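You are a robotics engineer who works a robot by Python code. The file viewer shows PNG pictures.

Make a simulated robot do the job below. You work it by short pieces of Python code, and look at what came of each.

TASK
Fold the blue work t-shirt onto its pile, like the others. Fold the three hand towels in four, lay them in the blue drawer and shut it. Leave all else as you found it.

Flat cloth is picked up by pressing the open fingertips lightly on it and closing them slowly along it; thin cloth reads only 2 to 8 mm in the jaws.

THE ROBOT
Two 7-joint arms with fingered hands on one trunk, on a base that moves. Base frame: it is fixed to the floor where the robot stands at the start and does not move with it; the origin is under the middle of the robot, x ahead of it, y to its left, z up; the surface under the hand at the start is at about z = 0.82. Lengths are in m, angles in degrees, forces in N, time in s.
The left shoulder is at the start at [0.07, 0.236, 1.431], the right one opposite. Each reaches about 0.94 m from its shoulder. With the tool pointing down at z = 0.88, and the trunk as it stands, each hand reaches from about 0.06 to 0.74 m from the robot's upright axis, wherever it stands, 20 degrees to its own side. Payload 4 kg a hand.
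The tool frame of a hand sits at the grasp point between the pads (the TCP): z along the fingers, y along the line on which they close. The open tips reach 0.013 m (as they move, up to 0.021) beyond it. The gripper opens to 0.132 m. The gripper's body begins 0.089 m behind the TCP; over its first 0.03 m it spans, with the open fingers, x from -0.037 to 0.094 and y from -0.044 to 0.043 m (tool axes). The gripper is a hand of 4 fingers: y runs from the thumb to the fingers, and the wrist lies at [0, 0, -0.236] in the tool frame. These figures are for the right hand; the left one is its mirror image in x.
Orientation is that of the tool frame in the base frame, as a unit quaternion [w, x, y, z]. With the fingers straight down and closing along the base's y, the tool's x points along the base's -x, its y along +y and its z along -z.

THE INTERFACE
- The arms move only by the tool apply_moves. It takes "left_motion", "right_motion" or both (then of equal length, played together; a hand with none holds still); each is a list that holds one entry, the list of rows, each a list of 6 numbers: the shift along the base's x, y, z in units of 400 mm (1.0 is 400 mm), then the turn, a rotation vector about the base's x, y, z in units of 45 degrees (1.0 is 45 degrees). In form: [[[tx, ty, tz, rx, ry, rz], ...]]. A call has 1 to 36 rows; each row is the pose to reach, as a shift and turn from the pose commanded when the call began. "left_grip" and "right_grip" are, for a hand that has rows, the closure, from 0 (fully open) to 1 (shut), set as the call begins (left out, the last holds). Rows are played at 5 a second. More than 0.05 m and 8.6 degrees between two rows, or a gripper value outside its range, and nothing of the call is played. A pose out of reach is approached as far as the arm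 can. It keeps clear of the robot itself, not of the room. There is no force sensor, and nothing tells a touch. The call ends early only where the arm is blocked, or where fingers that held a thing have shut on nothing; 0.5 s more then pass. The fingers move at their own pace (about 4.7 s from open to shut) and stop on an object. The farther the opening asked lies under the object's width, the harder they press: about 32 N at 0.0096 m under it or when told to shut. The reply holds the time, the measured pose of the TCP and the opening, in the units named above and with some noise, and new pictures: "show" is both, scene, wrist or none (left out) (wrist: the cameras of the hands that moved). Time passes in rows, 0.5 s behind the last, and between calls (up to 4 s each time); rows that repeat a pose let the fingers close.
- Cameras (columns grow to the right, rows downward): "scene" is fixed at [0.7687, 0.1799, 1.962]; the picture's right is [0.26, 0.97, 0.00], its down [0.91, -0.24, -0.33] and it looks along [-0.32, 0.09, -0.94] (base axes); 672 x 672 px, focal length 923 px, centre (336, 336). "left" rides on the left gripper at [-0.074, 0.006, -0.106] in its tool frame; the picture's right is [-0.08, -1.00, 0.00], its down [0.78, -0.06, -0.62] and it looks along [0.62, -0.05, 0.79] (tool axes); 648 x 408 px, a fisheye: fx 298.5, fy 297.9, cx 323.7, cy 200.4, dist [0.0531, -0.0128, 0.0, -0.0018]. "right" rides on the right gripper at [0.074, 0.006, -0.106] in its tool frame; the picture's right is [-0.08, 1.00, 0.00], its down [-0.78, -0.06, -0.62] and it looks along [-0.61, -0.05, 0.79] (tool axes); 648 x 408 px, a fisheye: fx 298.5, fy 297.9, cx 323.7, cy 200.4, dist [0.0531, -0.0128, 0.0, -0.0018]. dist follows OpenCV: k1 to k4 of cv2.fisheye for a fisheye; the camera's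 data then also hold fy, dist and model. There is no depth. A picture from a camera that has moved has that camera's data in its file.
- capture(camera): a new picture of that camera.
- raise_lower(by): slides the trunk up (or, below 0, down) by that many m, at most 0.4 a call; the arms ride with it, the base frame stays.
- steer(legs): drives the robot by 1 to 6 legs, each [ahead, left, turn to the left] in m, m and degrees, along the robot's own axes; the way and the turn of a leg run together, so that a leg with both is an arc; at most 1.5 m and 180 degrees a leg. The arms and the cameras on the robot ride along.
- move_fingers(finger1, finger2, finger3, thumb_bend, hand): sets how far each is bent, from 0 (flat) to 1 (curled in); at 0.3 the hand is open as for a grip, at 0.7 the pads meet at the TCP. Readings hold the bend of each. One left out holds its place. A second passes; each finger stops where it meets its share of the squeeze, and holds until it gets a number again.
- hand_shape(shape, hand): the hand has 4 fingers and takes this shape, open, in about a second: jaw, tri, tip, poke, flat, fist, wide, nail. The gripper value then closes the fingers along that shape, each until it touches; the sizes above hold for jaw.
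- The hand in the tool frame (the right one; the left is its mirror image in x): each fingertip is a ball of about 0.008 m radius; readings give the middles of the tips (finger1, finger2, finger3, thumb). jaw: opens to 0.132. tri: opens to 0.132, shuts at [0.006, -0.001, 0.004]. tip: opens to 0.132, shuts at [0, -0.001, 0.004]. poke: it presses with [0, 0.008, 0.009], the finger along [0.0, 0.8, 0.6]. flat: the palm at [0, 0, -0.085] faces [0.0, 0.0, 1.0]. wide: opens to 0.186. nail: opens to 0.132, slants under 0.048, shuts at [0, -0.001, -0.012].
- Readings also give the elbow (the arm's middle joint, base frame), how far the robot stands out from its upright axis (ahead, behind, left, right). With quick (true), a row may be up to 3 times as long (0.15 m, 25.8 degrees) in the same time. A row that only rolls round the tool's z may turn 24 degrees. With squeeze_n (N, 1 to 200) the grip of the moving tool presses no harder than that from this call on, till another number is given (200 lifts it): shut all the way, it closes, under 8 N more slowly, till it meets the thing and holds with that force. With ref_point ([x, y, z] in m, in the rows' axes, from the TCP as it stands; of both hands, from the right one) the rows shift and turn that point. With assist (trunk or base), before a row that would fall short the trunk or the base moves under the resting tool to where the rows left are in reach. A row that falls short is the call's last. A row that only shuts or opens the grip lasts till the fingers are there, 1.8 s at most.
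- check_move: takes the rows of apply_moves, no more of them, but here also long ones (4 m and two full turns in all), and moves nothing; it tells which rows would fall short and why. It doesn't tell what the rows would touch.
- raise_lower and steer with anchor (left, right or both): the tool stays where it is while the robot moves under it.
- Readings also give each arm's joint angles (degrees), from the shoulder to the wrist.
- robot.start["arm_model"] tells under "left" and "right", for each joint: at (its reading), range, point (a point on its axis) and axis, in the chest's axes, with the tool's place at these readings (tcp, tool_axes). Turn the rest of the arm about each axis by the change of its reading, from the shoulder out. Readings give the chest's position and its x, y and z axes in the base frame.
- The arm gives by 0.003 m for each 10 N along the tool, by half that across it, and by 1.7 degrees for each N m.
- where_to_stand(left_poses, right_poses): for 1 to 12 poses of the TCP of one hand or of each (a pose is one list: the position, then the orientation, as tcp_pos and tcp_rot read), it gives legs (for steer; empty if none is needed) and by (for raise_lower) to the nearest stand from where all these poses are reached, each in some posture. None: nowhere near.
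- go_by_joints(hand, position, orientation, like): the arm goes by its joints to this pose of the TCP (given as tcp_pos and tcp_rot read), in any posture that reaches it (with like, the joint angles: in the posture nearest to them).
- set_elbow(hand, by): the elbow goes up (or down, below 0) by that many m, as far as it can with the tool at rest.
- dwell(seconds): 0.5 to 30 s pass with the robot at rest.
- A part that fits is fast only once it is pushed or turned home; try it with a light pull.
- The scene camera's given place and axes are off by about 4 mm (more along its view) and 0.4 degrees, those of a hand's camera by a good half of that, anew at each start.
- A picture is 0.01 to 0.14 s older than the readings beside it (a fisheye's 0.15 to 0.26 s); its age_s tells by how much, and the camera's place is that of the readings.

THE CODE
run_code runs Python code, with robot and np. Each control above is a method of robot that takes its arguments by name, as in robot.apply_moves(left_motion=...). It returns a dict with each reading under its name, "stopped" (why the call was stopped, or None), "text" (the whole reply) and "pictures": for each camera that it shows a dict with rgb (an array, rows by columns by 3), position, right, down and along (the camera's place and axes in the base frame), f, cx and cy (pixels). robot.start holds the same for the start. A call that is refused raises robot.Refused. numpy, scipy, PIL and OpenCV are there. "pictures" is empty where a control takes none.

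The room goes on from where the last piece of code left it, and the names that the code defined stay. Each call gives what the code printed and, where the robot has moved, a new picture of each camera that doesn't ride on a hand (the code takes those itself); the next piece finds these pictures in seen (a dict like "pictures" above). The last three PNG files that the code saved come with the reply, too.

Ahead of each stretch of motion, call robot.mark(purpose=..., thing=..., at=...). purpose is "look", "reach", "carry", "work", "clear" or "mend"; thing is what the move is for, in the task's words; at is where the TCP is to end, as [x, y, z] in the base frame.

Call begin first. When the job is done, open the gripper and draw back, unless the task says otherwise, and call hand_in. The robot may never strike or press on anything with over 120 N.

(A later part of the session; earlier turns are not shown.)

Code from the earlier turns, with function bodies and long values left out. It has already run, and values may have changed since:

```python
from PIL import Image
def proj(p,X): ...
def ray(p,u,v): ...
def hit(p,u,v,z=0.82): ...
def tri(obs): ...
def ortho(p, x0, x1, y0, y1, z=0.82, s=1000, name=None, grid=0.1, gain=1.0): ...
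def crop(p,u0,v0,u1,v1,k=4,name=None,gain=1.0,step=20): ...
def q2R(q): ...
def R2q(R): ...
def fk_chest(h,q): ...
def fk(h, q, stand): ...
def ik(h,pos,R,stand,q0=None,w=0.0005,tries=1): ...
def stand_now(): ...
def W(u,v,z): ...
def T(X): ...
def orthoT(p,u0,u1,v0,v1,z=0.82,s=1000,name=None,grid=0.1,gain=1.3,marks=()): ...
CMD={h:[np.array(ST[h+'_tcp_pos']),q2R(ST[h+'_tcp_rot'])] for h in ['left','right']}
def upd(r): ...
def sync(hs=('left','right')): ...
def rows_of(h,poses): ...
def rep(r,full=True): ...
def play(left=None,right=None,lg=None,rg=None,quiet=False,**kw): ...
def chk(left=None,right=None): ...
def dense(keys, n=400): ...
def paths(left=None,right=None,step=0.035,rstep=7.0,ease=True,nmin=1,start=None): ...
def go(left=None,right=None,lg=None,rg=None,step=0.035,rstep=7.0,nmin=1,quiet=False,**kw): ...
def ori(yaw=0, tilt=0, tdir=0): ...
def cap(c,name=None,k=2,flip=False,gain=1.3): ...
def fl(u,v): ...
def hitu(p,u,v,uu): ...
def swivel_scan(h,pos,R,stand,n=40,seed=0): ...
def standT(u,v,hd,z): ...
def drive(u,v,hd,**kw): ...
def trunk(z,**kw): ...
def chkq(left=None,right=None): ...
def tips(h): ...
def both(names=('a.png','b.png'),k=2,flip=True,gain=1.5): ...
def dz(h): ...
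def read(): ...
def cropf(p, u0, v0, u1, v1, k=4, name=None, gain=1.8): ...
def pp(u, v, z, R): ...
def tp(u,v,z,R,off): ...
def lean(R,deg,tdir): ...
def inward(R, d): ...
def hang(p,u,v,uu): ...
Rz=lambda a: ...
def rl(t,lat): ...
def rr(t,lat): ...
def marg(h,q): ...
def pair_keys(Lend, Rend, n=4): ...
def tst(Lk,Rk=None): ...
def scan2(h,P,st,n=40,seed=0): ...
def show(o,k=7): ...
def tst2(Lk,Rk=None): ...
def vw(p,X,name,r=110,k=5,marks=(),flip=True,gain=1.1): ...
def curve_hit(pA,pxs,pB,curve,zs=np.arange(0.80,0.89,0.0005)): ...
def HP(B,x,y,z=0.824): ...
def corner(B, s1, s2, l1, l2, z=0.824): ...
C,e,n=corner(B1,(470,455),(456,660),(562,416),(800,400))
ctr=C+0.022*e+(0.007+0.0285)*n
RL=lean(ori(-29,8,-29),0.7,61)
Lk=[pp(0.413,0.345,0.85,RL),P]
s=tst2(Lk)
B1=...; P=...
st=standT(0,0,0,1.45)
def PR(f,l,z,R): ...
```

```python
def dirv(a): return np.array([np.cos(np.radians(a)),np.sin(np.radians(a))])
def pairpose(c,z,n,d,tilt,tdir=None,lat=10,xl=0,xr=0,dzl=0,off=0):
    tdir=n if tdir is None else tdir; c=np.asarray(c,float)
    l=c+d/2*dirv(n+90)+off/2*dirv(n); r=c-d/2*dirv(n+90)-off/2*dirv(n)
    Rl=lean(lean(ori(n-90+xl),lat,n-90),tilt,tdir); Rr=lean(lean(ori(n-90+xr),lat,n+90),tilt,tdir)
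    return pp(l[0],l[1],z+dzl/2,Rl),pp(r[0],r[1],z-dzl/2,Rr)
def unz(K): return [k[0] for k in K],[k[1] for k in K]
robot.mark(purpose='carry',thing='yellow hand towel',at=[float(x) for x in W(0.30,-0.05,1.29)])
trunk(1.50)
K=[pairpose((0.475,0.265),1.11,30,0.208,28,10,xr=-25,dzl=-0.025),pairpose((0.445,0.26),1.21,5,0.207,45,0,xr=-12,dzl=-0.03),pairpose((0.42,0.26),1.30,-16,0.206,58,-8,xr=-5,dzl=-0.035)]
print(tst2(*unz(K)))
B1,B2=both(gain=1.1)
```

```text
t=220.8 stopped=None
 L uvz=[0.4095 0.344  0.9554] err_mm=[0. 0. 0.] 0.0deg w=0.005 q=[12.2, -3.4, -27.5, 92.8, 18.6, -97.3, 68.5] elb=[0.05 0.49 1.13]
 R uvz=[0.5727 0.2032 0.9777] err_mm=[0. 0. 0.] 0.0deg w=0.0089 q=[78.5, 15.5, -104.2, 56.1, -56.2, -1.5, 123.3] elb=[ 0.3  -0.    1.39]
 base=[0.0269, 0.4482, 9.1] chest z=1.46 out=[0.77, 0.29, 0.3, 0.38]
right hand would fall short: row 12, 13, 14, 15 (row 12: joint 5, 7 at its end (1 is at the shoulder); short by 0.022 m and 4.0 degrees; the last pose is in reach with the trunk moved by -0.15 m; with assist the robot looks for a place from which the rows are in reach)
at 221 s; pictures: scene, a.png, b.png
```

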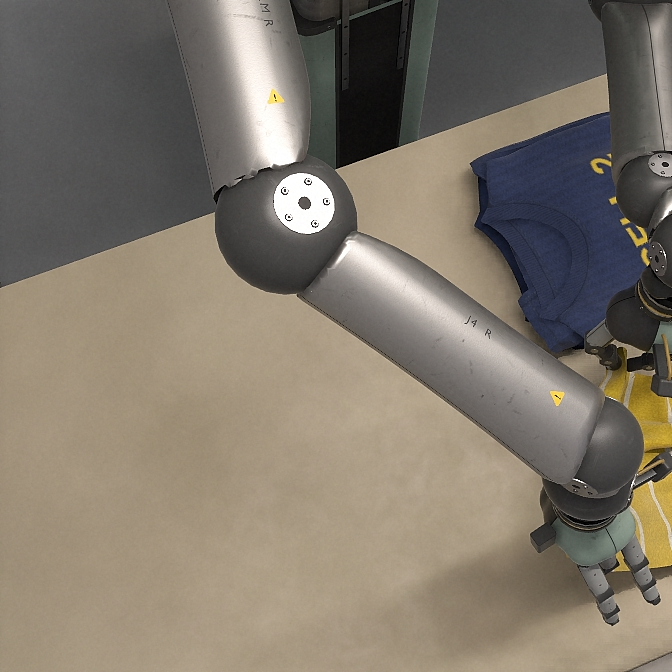

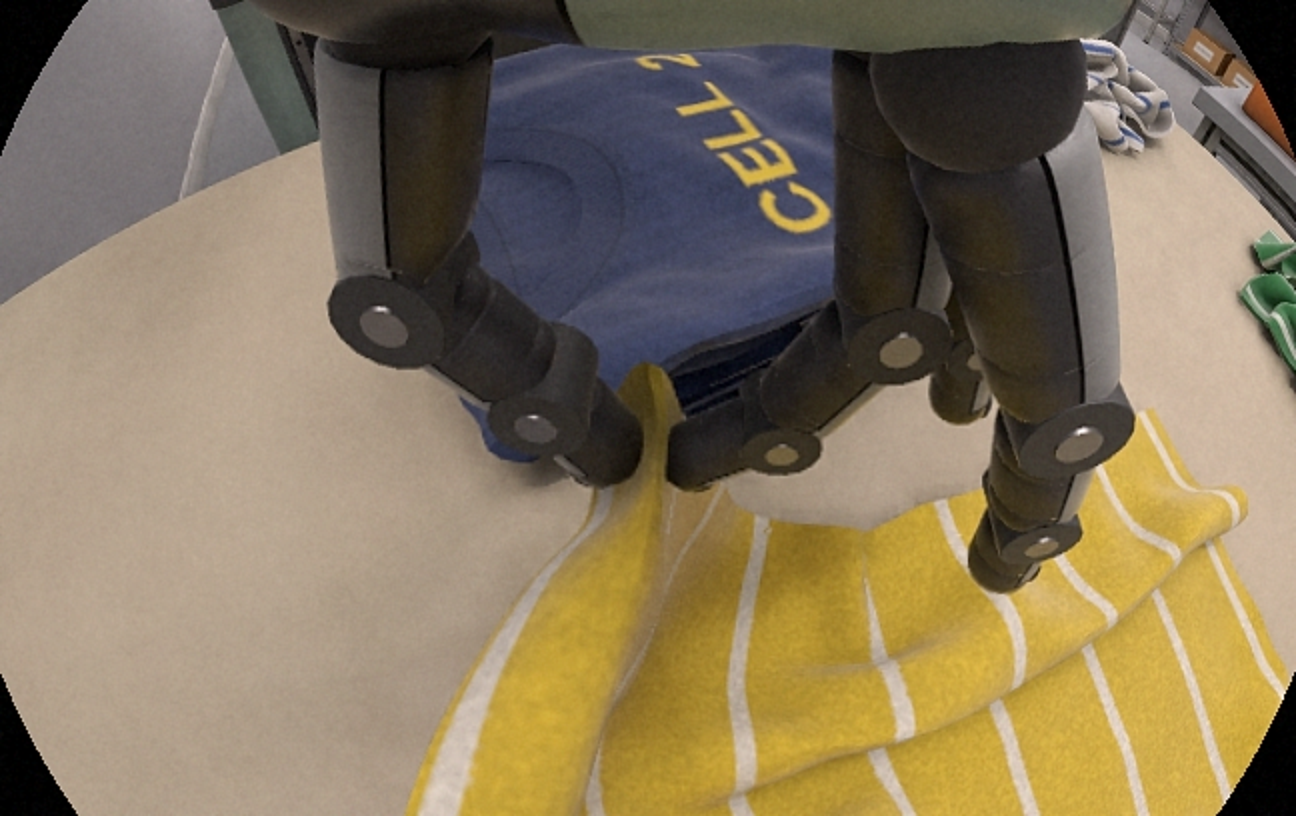

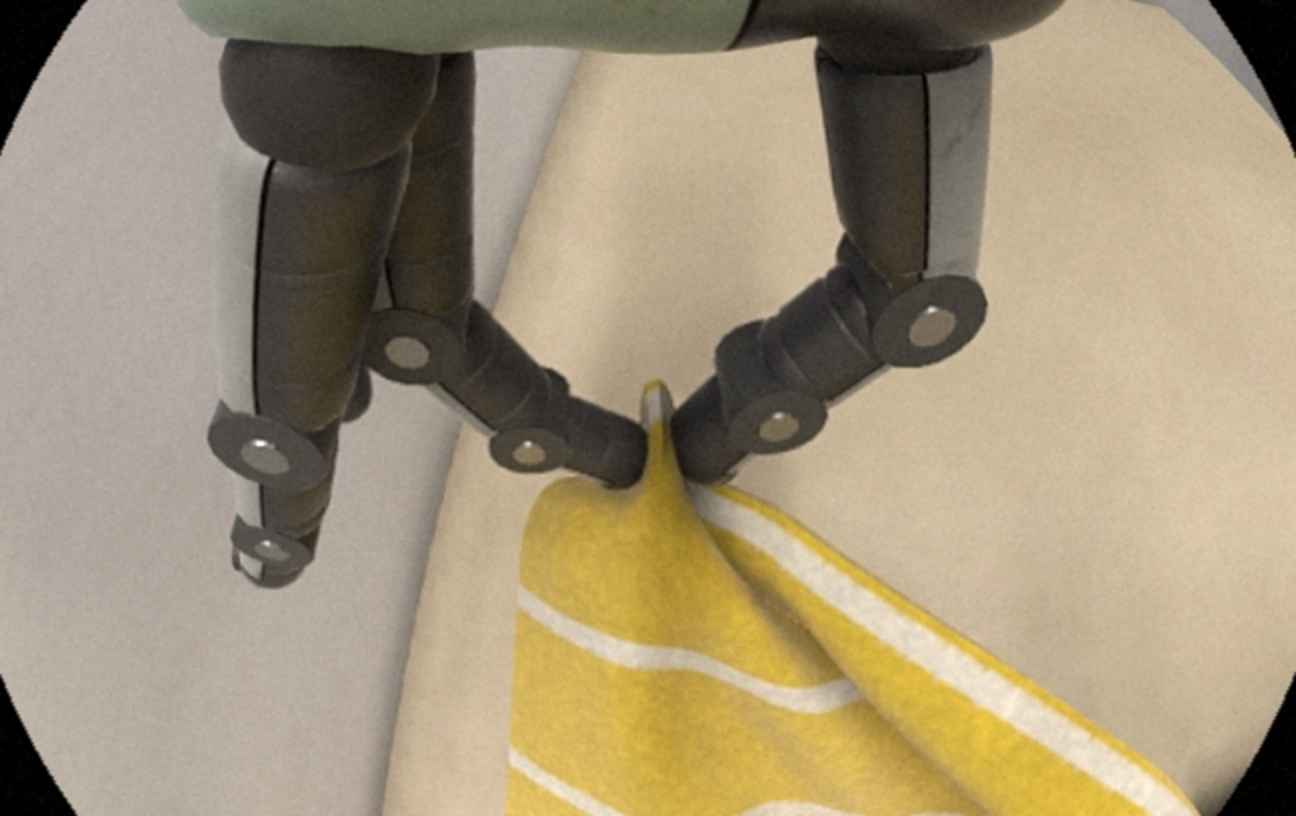

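```python
for xr in (-5,15,30):
  for tl in (58,70):
    for cu in (0.42,0.48):
        K=[pairpose((0.485,0.265),1.11,30,0.208,tl*0.6,10,xr=-20+xr/2,dzl=-0.025),pairpose((0.47,0.26),1.21,5,0.207,tl*0.85,0,xr=xr-5,dzl=-0.03),pairpose((cu,0.26),1.30,-16,0.206,tl,-8,xr=xr,dzl=-0.035)]
        print(xr,tl,cu,tst2(*unz(K))[:170])
```

```text
-5 58 0.42 right hand would fall short: row 13, 14, 15, 16 (row 13: joint 7 at its end (1 is at the shoulder); short by 0.018 m and 2.0 degrees; the last pose is in reach with the t
-5 58 0.48 right hand would fall short: row 13, 14, 15 (row 13: joint 5, 7 at its end (1 is at the shoulder); short by 0.021 m and 4.0 degrees)
-5 70 0.42 right hand would fall short: row 14, 15, 16, 17 (row 14: joint 7 at its end (1 is at the shoulder); short by 0.008 m and 1.0 degrees; the last pose is in reach with the t
-5 70 0.48 right hand would fall short: row 14, 15, 16 (row 14: joint 5, 7 at its end (1 is at the shoulder); short by 0.01 m and 2.0 degrees)
15 58 0.42 right hand would fall short: row 14, 15, 16 (row 14: joint 5, 7 at its end (1 is at the shoulder); short by 0.02 m and 3.0 degrees; the last pose is in reach with the tru
15 58 0.48 right hand would fall short: row 14, 15 (row 14: joint 5, 7 at its end (1 is at the shoulder); short by 0.021 m and 4.0 degrees)
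15 70 0.42 right hand would fall short: row 15, 16, 17 (row 15: joint 5, 7 at its end (1 is at the shoulder); short by 0.03 m and 4.0 degrees; the last pose is in reach with the tru
15 70 0.48 right hand would fall short: row 15, 16 (row 15: joint 5, 7 at its end (1 is at the shoulder); short by 0.031 m and 6.0 degrees)
30 58 0.42 right hand would fall short: row 15, 16 (row 15: joint 4, 5, 7 at its end (1 is at the shoulder); short by 0.034 m and 5.0 degrees; the last pose is in reach with the tru
30 58 0.48 right hand would fall short: row 15 (row 15: joint 5, 7 at its end (1 is at the shoulder); short by 0.014 m and 3.0 degrees)
30 70 0.42 right hand would fall short: row 15, 16, 17 (row 15: joint 5, 7 at its end (1 is at the shoulder); short by 0.023 m and 3.0 degrees; the last pose is in reach with the tr
30 70 0.48 right hand would fall short: row 15, 16 (row 15: joint 5, 7 at its end (1 is at the shoulder); short by 0.023 m and 5.0 degrees)
at 221 s; pictures: scene
```

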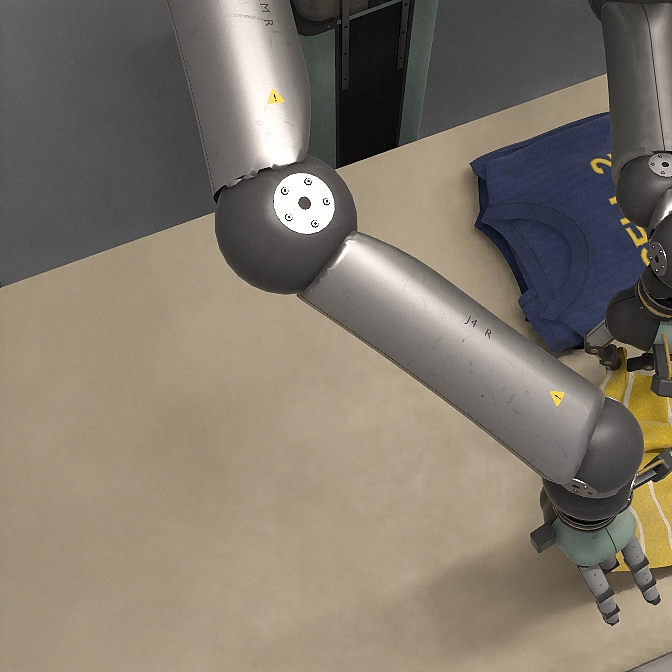

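```python
K=[pairpose((0.49,0.26),1.09,22,0.208,48,8,xr=-20,dzl=-0.025)]
o=scan2('right',K[0][1],stand_now(),24); show(o,8)
Lk,Rk=pair_keys(K[0][0],K[0][1],3)
s=tst2(Lk,Rk); print(s)
if 'every' in s:
    go(Lk,Rk)
    r=robot.set_elbow(hand='right',by=-0.22); upd(r); rep(r)
    K=[pairpose((0.46,0.26),1.20,3,0.207,55,0,xr=-12,dzl=-0.03),pairpose((0.43,0.26),1.30,-16,0.206,65,-8,xr=-5,dzl=-0.035)]
    print(tst2(*unz(K)))
    B1,B2=both(gain=1.1)
```

```text
22 [ 11.  -1.   5. 109. -52. -70.  47.] [0.07 0.06 1.13]
   25 [ 12.   2.   3. 109. -54. -69.  52.] [0.07 0.04 1.13]
   10 [  9. -13.  11. 111. -36. -75.  20.] [0.05 0.13 1.13]
   2 [  8. -21.  11. 112. -14. -76.  -7.] [0.04 0.17 1.14]
   28 [ 16.  16.  -8. 109. -56. -62.  71.] [ 0.09 -0.04  1.15]
   31 [ 22.  29. -22. 109. -53. -56.  86.] [ 0.12 -0.11  1.18]
   34 [ 35.  42. -44. 110. -47. -49. 101.] [ 0.15 -0.16  1.25]
   34 [ 39.  45. -49. 110. -45. -47. 104.] [ 0.16 -0.17  1.27]
   34 [ 46.  48. -60. 110. -42. -45. 109.] [ 0.17 -0.18  1.3 ]
   33 [ 56.  50. -73. 111. -38. -43. 114.] [ 0.19 -0.19  1.33]
every row is in reach
t=223.7 stopped=None
 L uvz=[0.447  0.3568 1.0814] err_mm=[-0.2  0.1  0.8] 0.4deg w=0.0046 q=[36.6, 34.9, -76.6, 118.1, 21.6, -75.3, 75.6] elb=[0.13 0.7  1.22]
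 R uvz=[0.525  0.1617 1.1071] err_mm=[-0.6 -0.6  1.1] 0.1deg w=0.0056 q=[78.9, 50.4, -101.1, 112.0, -29.4, -38.8, 124.9] elb=[ 0.21 -0.19  1.41]
 base=[0.0269, 0.4482, 9.1] chest z=1.4601 out=[0.71, 0.29, 0.48, 0.56]
t=226.1 stopped=None
 L uvz=[0.447  0.3569 1.0812] err_mm=[-0.2  0.2  0.6] 0.4deg w=0.0046 q=[36.4, 34.8, -76.4, 118.0, 21.5, -75.3, 75.6] elb=[0.13 0.7  1.22]
 R uvz=[0.5257 0.1616 1.1066] err_mm=[ 0.1 -0.7  0.6] 0.4deg w=0.0056 q=[23.0, 30.5, -23.9, 109.8, -53.2, -55.3, 87.0] elb=[ 0.11 -0.11  1.19]
 base=[0.0269, 0.4482, 9.1] chest z=1.4602 out=[0.71, 0.29, 0.48, 0.48]
right hand would fall short: row 6, 7, 8, 9 (row 6: joint 5, 7 at its end (1 is at the shoulder); short by 0.015 m and 2.0 degrees; the last pose is in reach with the trunk moved by -0.2 m; with assist the robot looks for a place from which the rows are in reach)
at 227 s; pictures: scene, a.png, b.png
```

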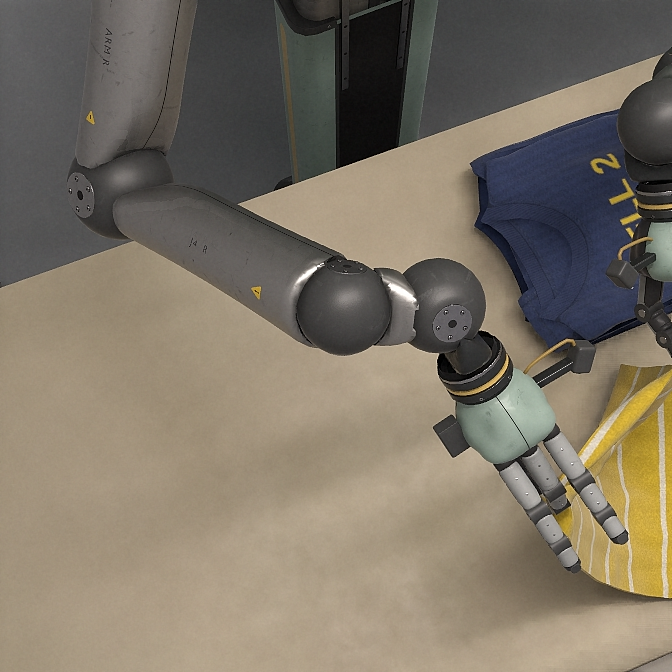

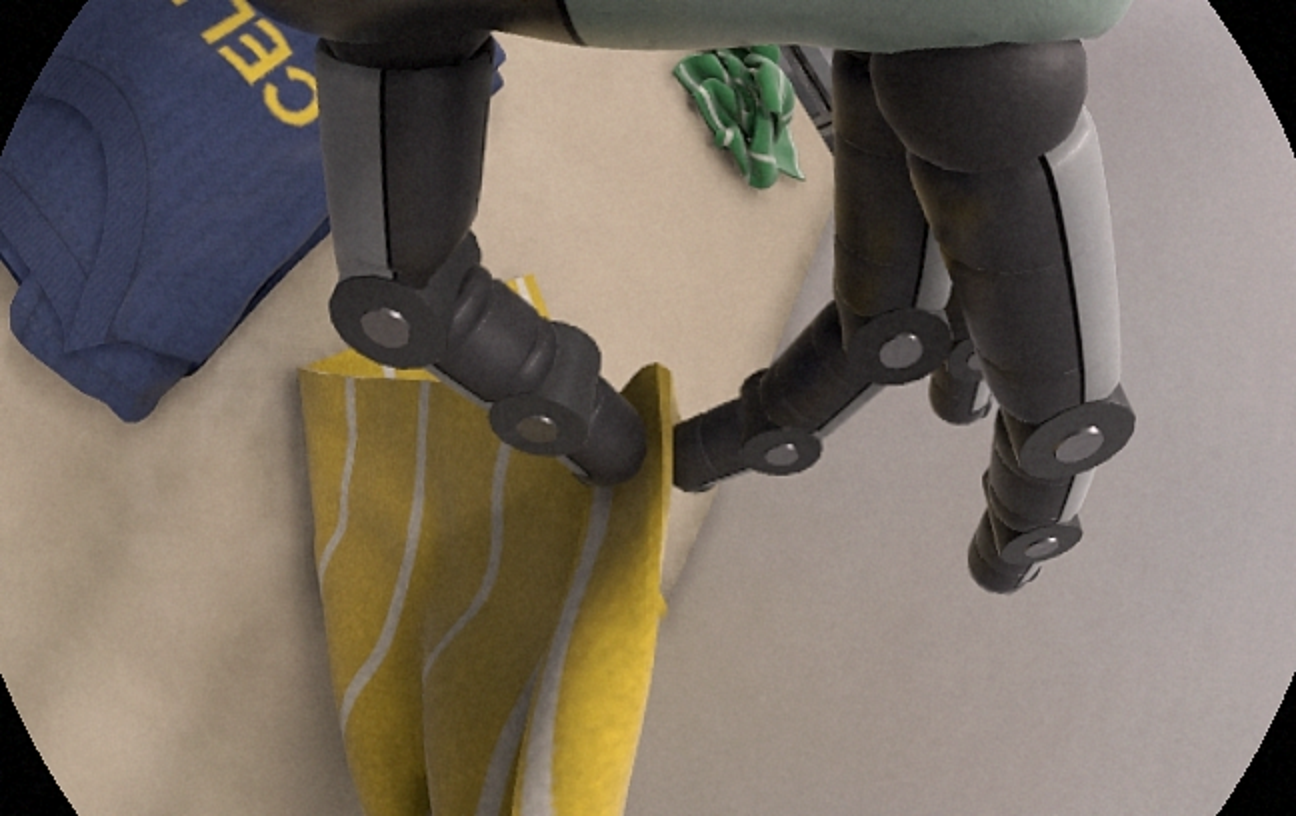

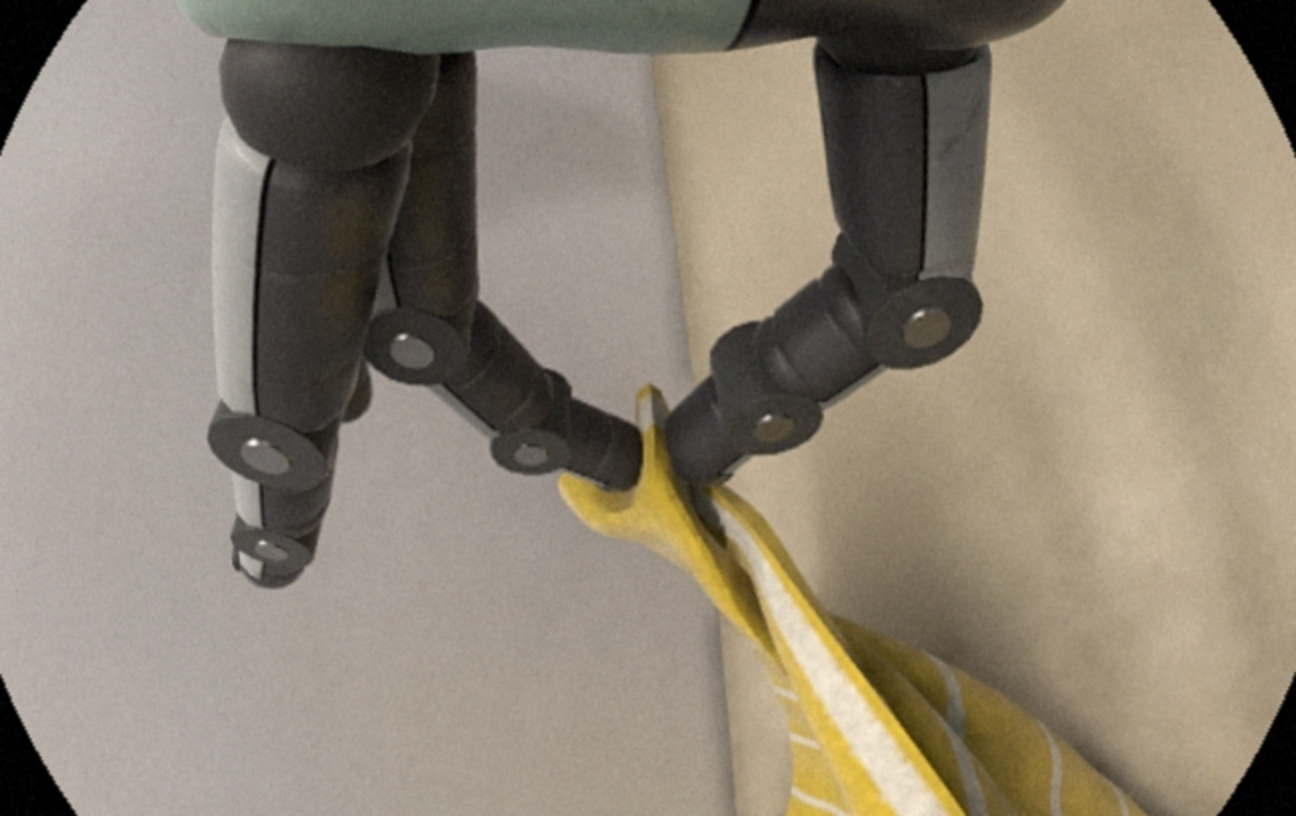

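```python
for n_,cu,cv,tl,lat,td in [(-14,0.46,0.24,65,25,0),(-14,0.50,0.24,65,25,0),(-14,0.50,0.24,75,20,0),(-14,0.46,0.24,80,25,5),(-5,0.48,0.25,70,20,3),(0,0.47,0.26,70,20,3),(0,0.50,0.26,65,15,3)]:
    K=[pairpose(((0.49+cu)/2,0.255),1.20,(22+n_)/2,0.207,(48+tl)/2+3,4,lat=(10+lat)/2,xr=-10,dzl=-0.03),pairpose((cu,cv),1.30,n_,0.206,tl,td,lat=lat,xr=0,dzl=-0.035)]
    print(n_,cu,cv,tl,lat,td,tst2(*unz(K))[:170])
```

```text
-14 0.46 0.24 65 25 0 right hand would fall short: row 8 (row 8: joint 4 at its end (1 is at the shoulder); short by 0.006 m and 1.0 degrees; the last pose is in reach with the trunk moved by 
-14 0.5 0.24 65 25 0 every row is in reach
-14 0.5 0.24 75 20 0 every row is in reach
-14 0.46 0.24 80 25 5 every row is in reach
-5 0.48 0.25 70 20 3 every row is in reach
0 0.47 0.26 70 20 3 every row is in reach
0 0.5 0.26 65 15 3 every row is in reach
at 227 s; pictures: scene
```

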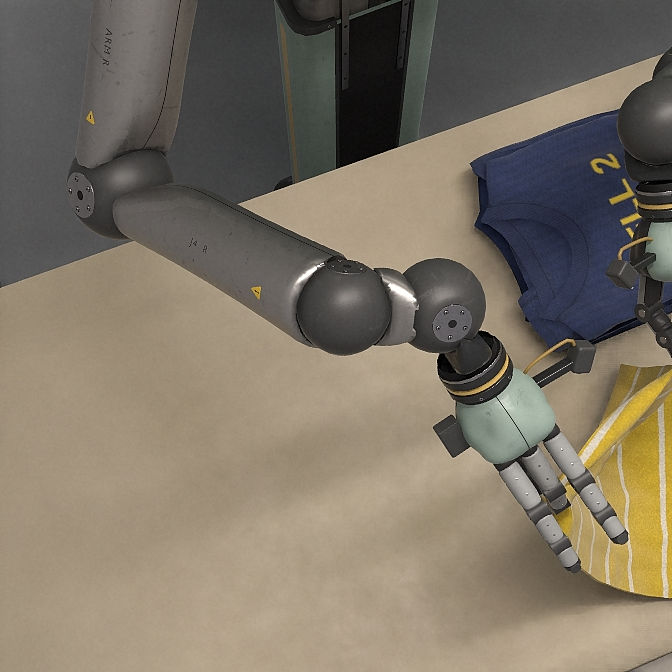

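```python
K=[pairpose((0.495,0.252),1.205,4,0.207,62,4,lat=16,xr=-10,dzl=-0.03),pairpose((0.50,0.24),1.32,-14,0.206,72,0,lat=22,xr=0,dzl=-0.035)]
s=tst2(*unz(K)); print(s)
if 'every' in s:
    r=go(*unz(K))
    if not r['stopped']:
        drive(-0.15,0.36,-38)
        robot.dwell(seconds=0.5)
        B1,B2=both(gain=1.1)
```

```text
every row is in reach
t=228.8 stopped=None
 L uvz=[0.5206 0.3416 1.3046] err_mm=[-0.  -0.2  0.2] 0.2deg w=0.0046 q=[46.4, 35.4, -43.0, 123.1, -44.4, -56.2, 81.7] elb=[0.17 0.71 1.27]
 R uvz=[0.4709 0.1383 1.3397] err_mm=[0.4 0.1 1.2] 0.1deg w=0.004 q=[11.7, 38.6, -5.1, 140.3, -39.5, -48.9, 89.0] elb=[ 0.06 -0.16  1.2 ]
 base=[0.0269, 0.4482, 9.1] chest z=1.4601 out=[0.68, 0.29, 0.5, 0.53]
t=231.1 stopped=None
 L uvz=[ 0.3724 -0.0051  1.3047] err_mm=[0. 0. 0.] 0.0deg w=0.0046 q=[46.4, 35.4, -43.1, 123.1, -44.3, -56.3, 81.6] elb=[0.35 0.5  1.27]
 R uvz=[ 0.2027 -0.1279  1.3404] err_mm=[0. 0. 0.] 0.0deg w=0.004 q=[11.7, 38.7, -5.1, 140.3, -39.6, -48.7, 89.2] elb=[-0.31 -0.09  1.2 ]
 base=[-0.0196, 0.5242, -31.6] chest z=1.46 out=[0.68, 0.29, 0.5, 0.53]
 leg [ -0.06    0.064 -40.3  ] stand uv [-0.151  0.364  0.   ] -38.4
at 233 s; pictures: scene, a.png, b.png
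```

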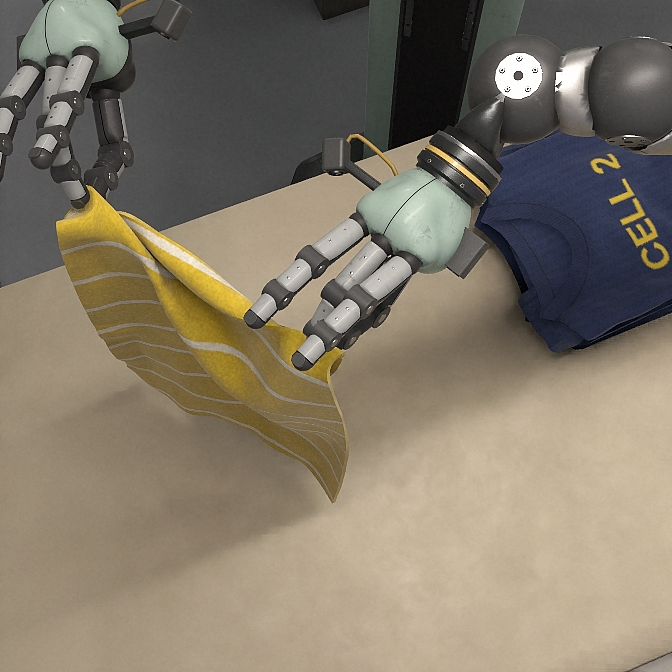

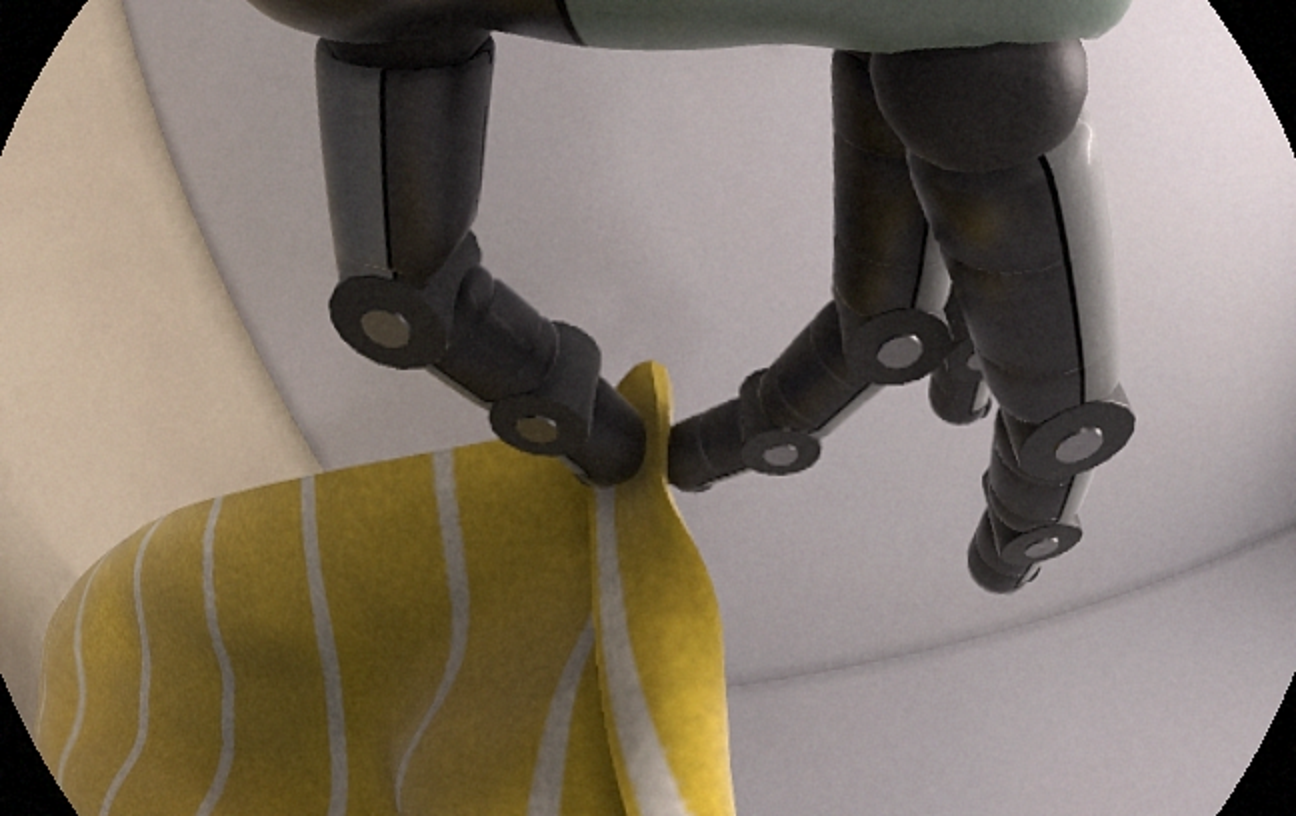

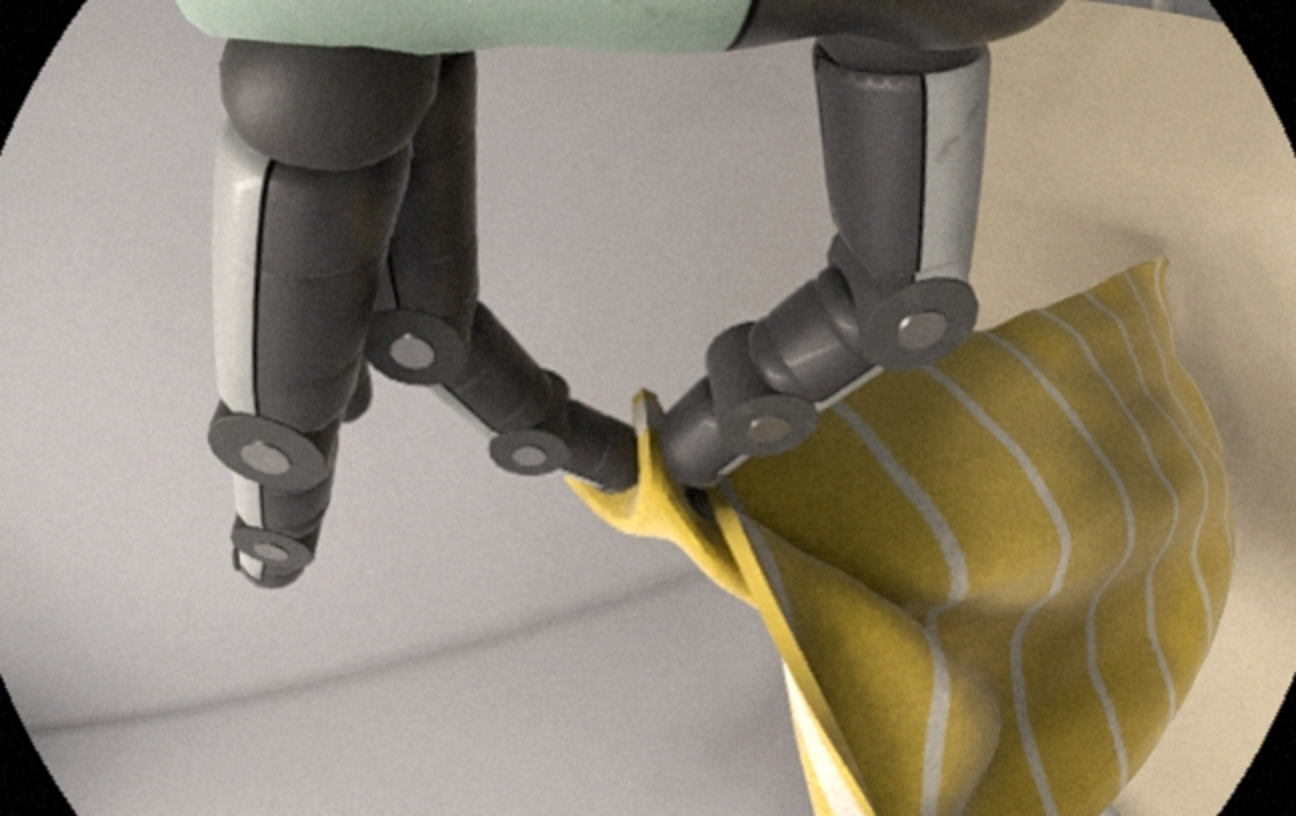

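```python
S=cap('scene')
def sc(S,x0,y0,x1,y1,k=3,name='c.png',gain=1.2):
    im=(255*(S['rgb']/255.)**(1/gain)).astype(np.uint8)
    Image.fromarray(im).crop((x0,y0,x1,y1)).resize(((x1-x0)*k,(y1-y0)*k),Image.BICUBIC).save(name)
    return lambda x,y:(x0+x/k-0.5,y0+y/k-0.5)
bk=sc(S,30,160,400,530)
for z in (0.82,0.84,0.86,0.88):
    print(z,'L',T(hit(S,334,502,z)).round(3),'R',T(hit(B2,*fl(1165,258),z)).round(3),T(hit(S,115,357,z)).round(3))
print(tips('left').round(3),tips('right').round(3))
```

```text
0.82 L [ 0.422 -0.006  0.82 ] R [ 0.19  -0.191  0.82 ] [ 0.141 -0.201  0.82 ]
0.84 L [ 0.425 -0.007  0.84 ] R [ 0.188 -0.186  0.84 ] [ 0.149 -0.199  0.84 ]
0.86 L [ 0.428 -0.009  0.86 ] R [ 0.186 -0.18   0.86 ] [ 0.157 -0.196  0.86 ]
0.88 L [ 0.431 -0.01   0.88 ] R [ 0.184 -0.175  0.88 ] [ 0.165 -0.194  0.88 ]
[[ 0.358 -0.048  1.373]
 [ 0.375 -0.013  1.311]
 [ 0.401 -0.028  1.378]
 [ 0.373 -0.003  1.294]] [[ 0.218 -0.139  1.424]
 [ 0.208 -0.133  1.346]
 [ 0.204 -0.179  1.404]
 [ 0.204 -0.125  1.331]]
at 235 s; pictures: c.png
```

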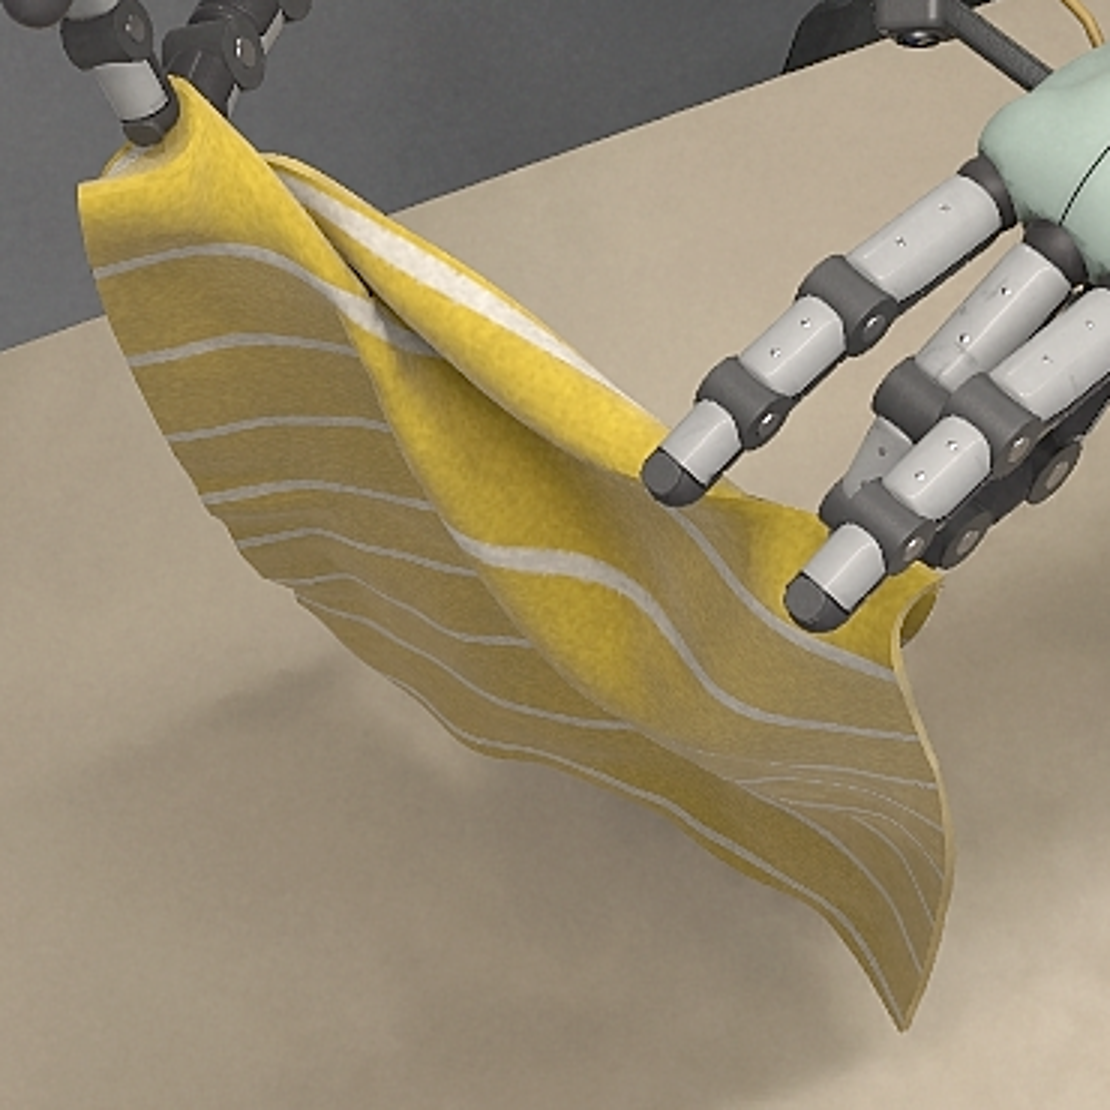

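```python
def pinch(h): return T(CMD[h][0]+CMD[h][1].apply([0,0,0.005]))
pl,pr=pinch('left'),pinch('right'); c0=((pl+pr)/2)[:2]; n1=np.degrees(np.arctan2(*(pl-pr)[1::-1]))-90; print(c0,n1,np.linalg.norm(pl-pr))
nv=dirv(n1)
robot.mark(purpose='work',thing='yellow hand towel',at=[float(x) for x in W(*(c0+0.07*nv),0.85)])
K=[pairpose(c0+0.02*nv,1.275,n1,0.212,70,-42,lat=20,dzl=-0.02),pairpose(c0+0.14*nv,1.175,n1,0.213,66,-44,lat=16,dzl=-0.02),pairpose(c0+0.255*nv,1.065,n1,0.213,62,-46,lat=12,dzl=-0.02)]
s=tst2(*unz(K)); print(s)
if 'every' in s:
    r=go(*unz(K),step=0.025)
    B1,B2=both(gain=1.1)
```

```text
[ 0.29091289 -0.06935927] -54.286949027559274 0.2091119983387114
every row is in reach
t=238.5 stopped=None
 L uvz=[ 0.5254 -0.2129  1.0566] err_mm=[ 1.4 -2.4 -0.8] 0.4deg w=0.0043 q=[62.7, -10.1, -61.5, 11.7, -6.6, -5.6, 50.7] elb=[0.24 0.24 1.32]
 R uvz=[ 0.3492 -0.3351  1.0771] err_mm=[-0.3  1.  -0.1] 0.3deg w=0.004 q=[28.8, 19.1, -21.9, 72.9, -6.9, -30.3, 44.0] elb=[-0.16 -0.06  1.18]
 base=[-0.0197, 0.5242, -31.6] chest z=1.4607 out=[0.94, 0.29, 0.3, 0.41]
at 239 s; pictures: scene, a.png, b.png
```

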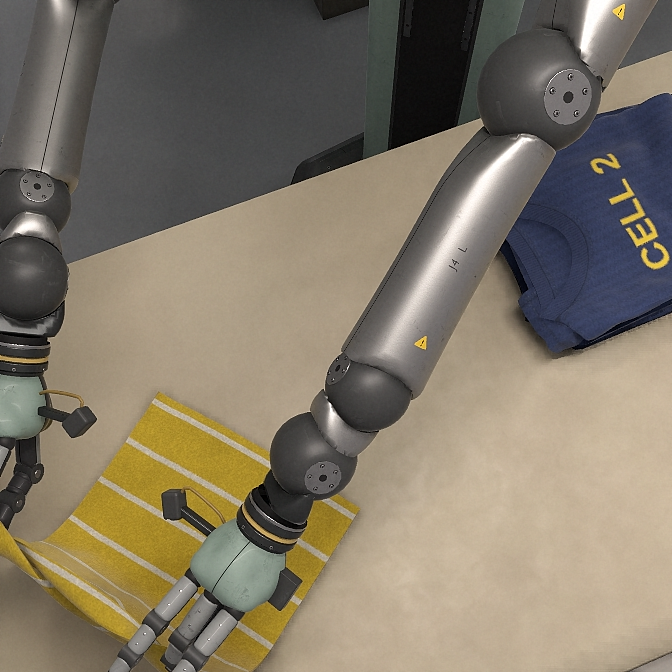

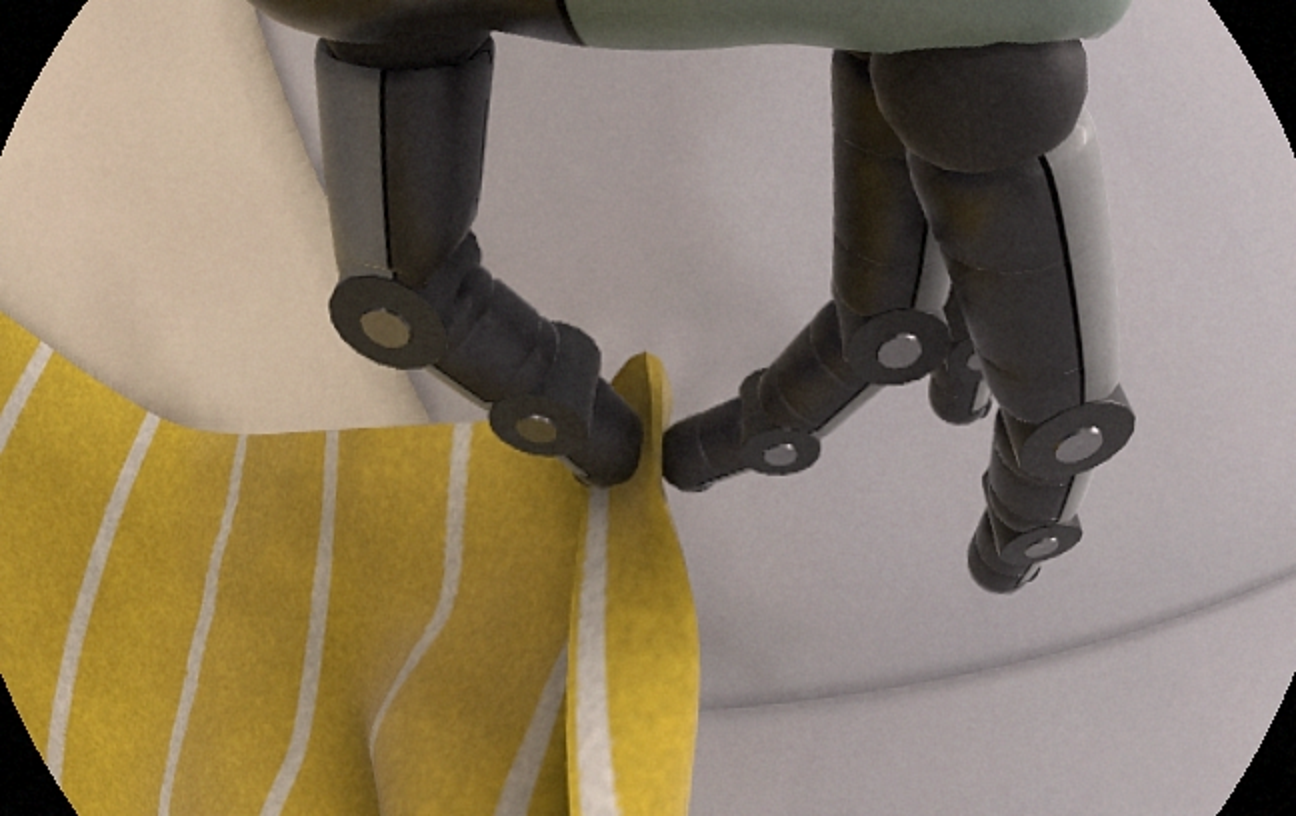

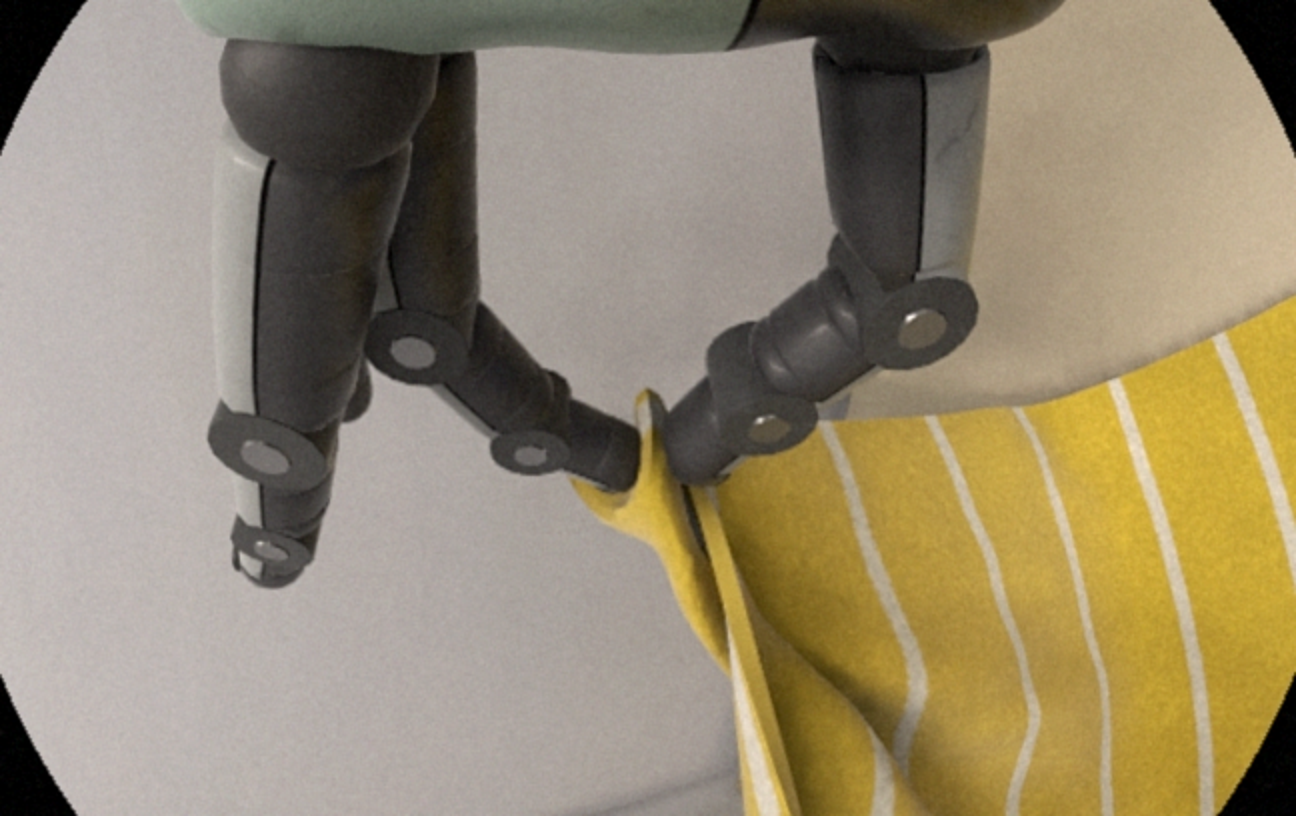

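```python
S=cap('scene'); OFF=np.array([0.005,0.012])
def SP(S,x,y,z=0.824): return T(hit(S,x,y,z))[:2]-OFF
bk=sc(S,40,370,380,672)
br=SP(S,160,391); bl=SP(S,359,507); print(br,bl,np.linalg.norm(br-bl))
ev=(bl-br)/np.linalg.norm(bl-br); nv=np.array([ev[1],-ev[0]]); print('n',np.degrees(np.arctan2(nv[1],nv[0])))
def loc(p): p=np.asarray(p); return np.round([(p[:2]-br)@nv,(p[:2]-br)@ev]+list(p[2:]),4)
print('scene stripes',[loc(SP(S,*p)) for p in [(153,400),(127,439),(99,479),(73,518),(353,516),(330,558),(274,647)]])
print('pinches',loc(pinch('left')),loc(pinch('right')))
def hplane(B,x,y,l):
    p=T(B['position']); q=T(hit(B,*fl(x,y),0.5)); a=loc(p); b=loc(q); t=(l-a[1])/(b[1]-a[1]); return np.round(a+(b-a)*t,3)
print('L flat',loc(HP(B1,45,345)),loc(HP(B1,152,412)),'R flat',loc(HP(B2,1218,333)),loc(HP(B2,1115,380)))
print('L',[hplane(B1,*p,0.30) for p in [(45,345),(152,412),(242,434),(331,431),(462,423)]])
print('R',[hplane(B2,*p,0.0) for p in [(1218,333),(1115,380),(1017,408),(931,415),(826,420)]])
```

```text
[ 0.20310709 -0.17265804] [0.43428266 0.00764025] 0.2931716465903918
n -52.048644708151535
scene stripes [array([ 0.0144, -0.0011]), array([ 0.073 , -0.0009]), array([ 0.1322, -0.0022]), array([ 0.1875, -0.002 ]), array([0.0132, 0.2923]), array([0.0706, 0.2933]), array([0.1913, 0.2881])]
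pinches [0.2315 0.2292 1.055 ] [0.2232 0.0164 1.075 ]
L flat [0.1242 0.2894] [0.1842 0.2877] R flat [ 0.1272 -0.0055] [ 0.185  -0.0077]
L [array([0.124, 0.3  , 0.799]), array([0.19 , 0.3  , 0.794]), array([0.232, 0.3  , 0.824]), array([0.257, 0.3  , 0.873]), array([0.284, 0.3  , 0.935])]
R [array([0.126, 0.   , 0.854]), array([0.176, 0.   , 0.865]), array([0.212, 0.   , 0.9  ]), array([0.225, 0.   , 0.951]), array([0.234, 0.   , 0.999])]
at 240 s; pictures: c.png
```

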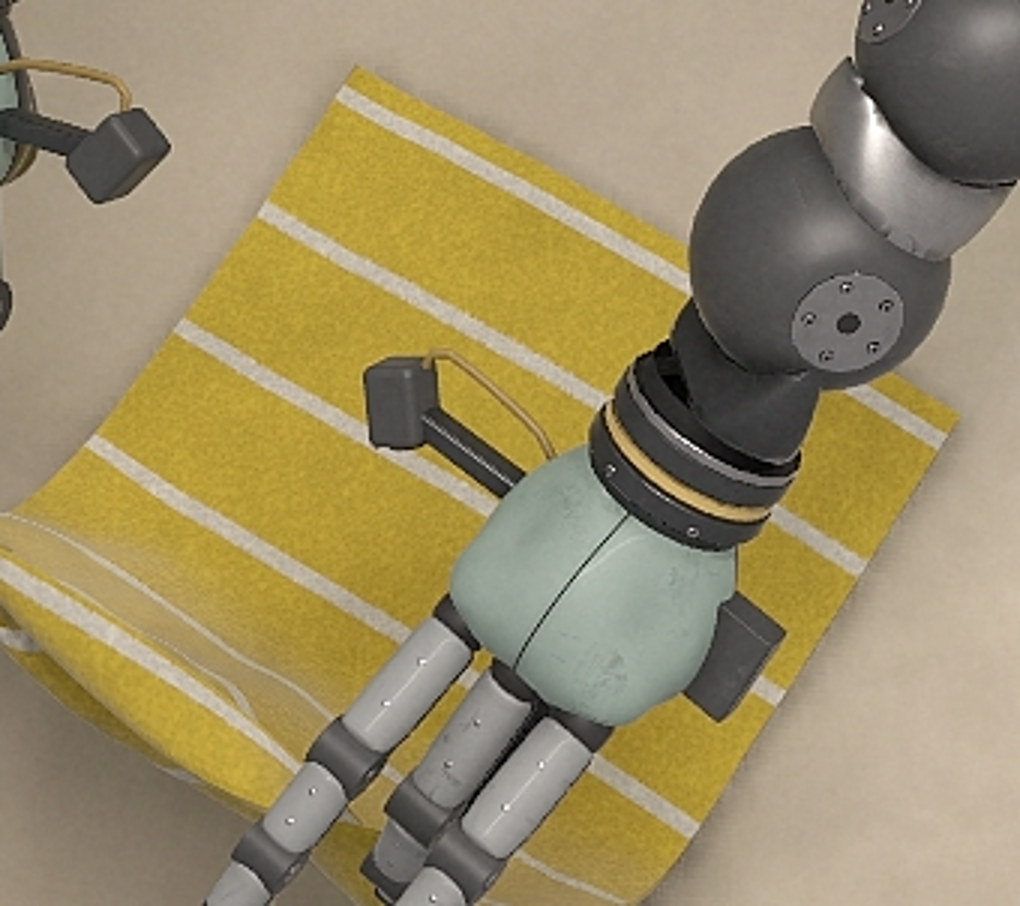

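```python
br=br-0.005*nv-0.005*ev; n1=np.degrees(np.arctan2(nv[1],nv[0]))
def LP(x,l): return br+x*nv+l*ev
def pair2(L_,R_,tilt,tdir,lat=10,xl=0,xr=0,n=None):
    # L_,R_: (x,l,z) in the cloth frame
    n=n1 if n is None else n
    Rl=lean(lean(ori(n-90+xl),lat,n-90),tilt,tdir); Rr=lean(lean(ori(n-90+xr),lat,n+90),tilt,tdir)
    return pp(*LP(*L_[:2]),L_[2],Rl),pp(*LP(*R_[:2]),R_[2],Rr)
trunk(1.34,anchor='both')
K1=[pair2((0.19,0.252,1.025),(0.175,0.040,1.052),55,-50,12,xr=-8),pair2((0.14,0.264,0.972),(0.118,0.052,0.998),45,-50,10,xr=-18)]
K2=[pair2((0.08,0.27,0.902),(0.05,0.056,0.915),32,-52,8,xr=-32),pair2((0.051,0.27,0.852),(0.016,0.056,0.85),22,-52,8,xr=-42)]
s=tst2(*unz(K1+K2)); print(s)
if 'every' in s:
    go(*unz(K1),step=0.025)
    B1,B2=both(gain=1.1)
```

```text
t=242.2 stopped=None
 L uvz=[ 0.524  -0.2107  1.0582] err_mm=[0. 0. 0.] 0.0deg w=0.0043 q=[62.6, 5.1, -56.1, 49.4, -17.6, -29.8, 55.3] elb=[0.3  0.31 1.2 ]
 R uvz=[ 0.3494 -0.3365  1.0775] err_mm=[0. 0. 0.] 0.0deg w=0.0036 q=[33.6, 21.1, -16.7, 85.2, -18.6, -45.5, 50.9] elb=[-0.15 -0.09  1.08]
 base=[-0.0197, 0.5242, -31.6] chest z=1.3401 out=[0.94, 0.29, 0.33, 0.43]
every row is in reach
t=244.2 stopped=None
 L uvz=[ 0.4885 -0.1155  0.9747] err_mm=[-0.3  1.1 -0.8] 0.3deg w=0.0043 q=[53.4, 13.8, -48.0, 64.0, -38.4, -39.1, 69.0] elb=[0.31 0.37 1.15]
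 R uvz=[ 0.3064 -0.2304  1.0008] err_mm=[-0.4  0.3 -0.7] 0.2deg w=0.0033 q=[23.3, 10.6, -12.6, 97.1, -19.5, -70.7, 62.6] elb=[-0.15 -0.01  1.04]
 base=[-0.0197, 0.5242, -31.6] chest z=1.3399 out=[0.87, 0.29, 0.38, 0.36]
at 245 s; pictures: scene, a.png, b.png
```

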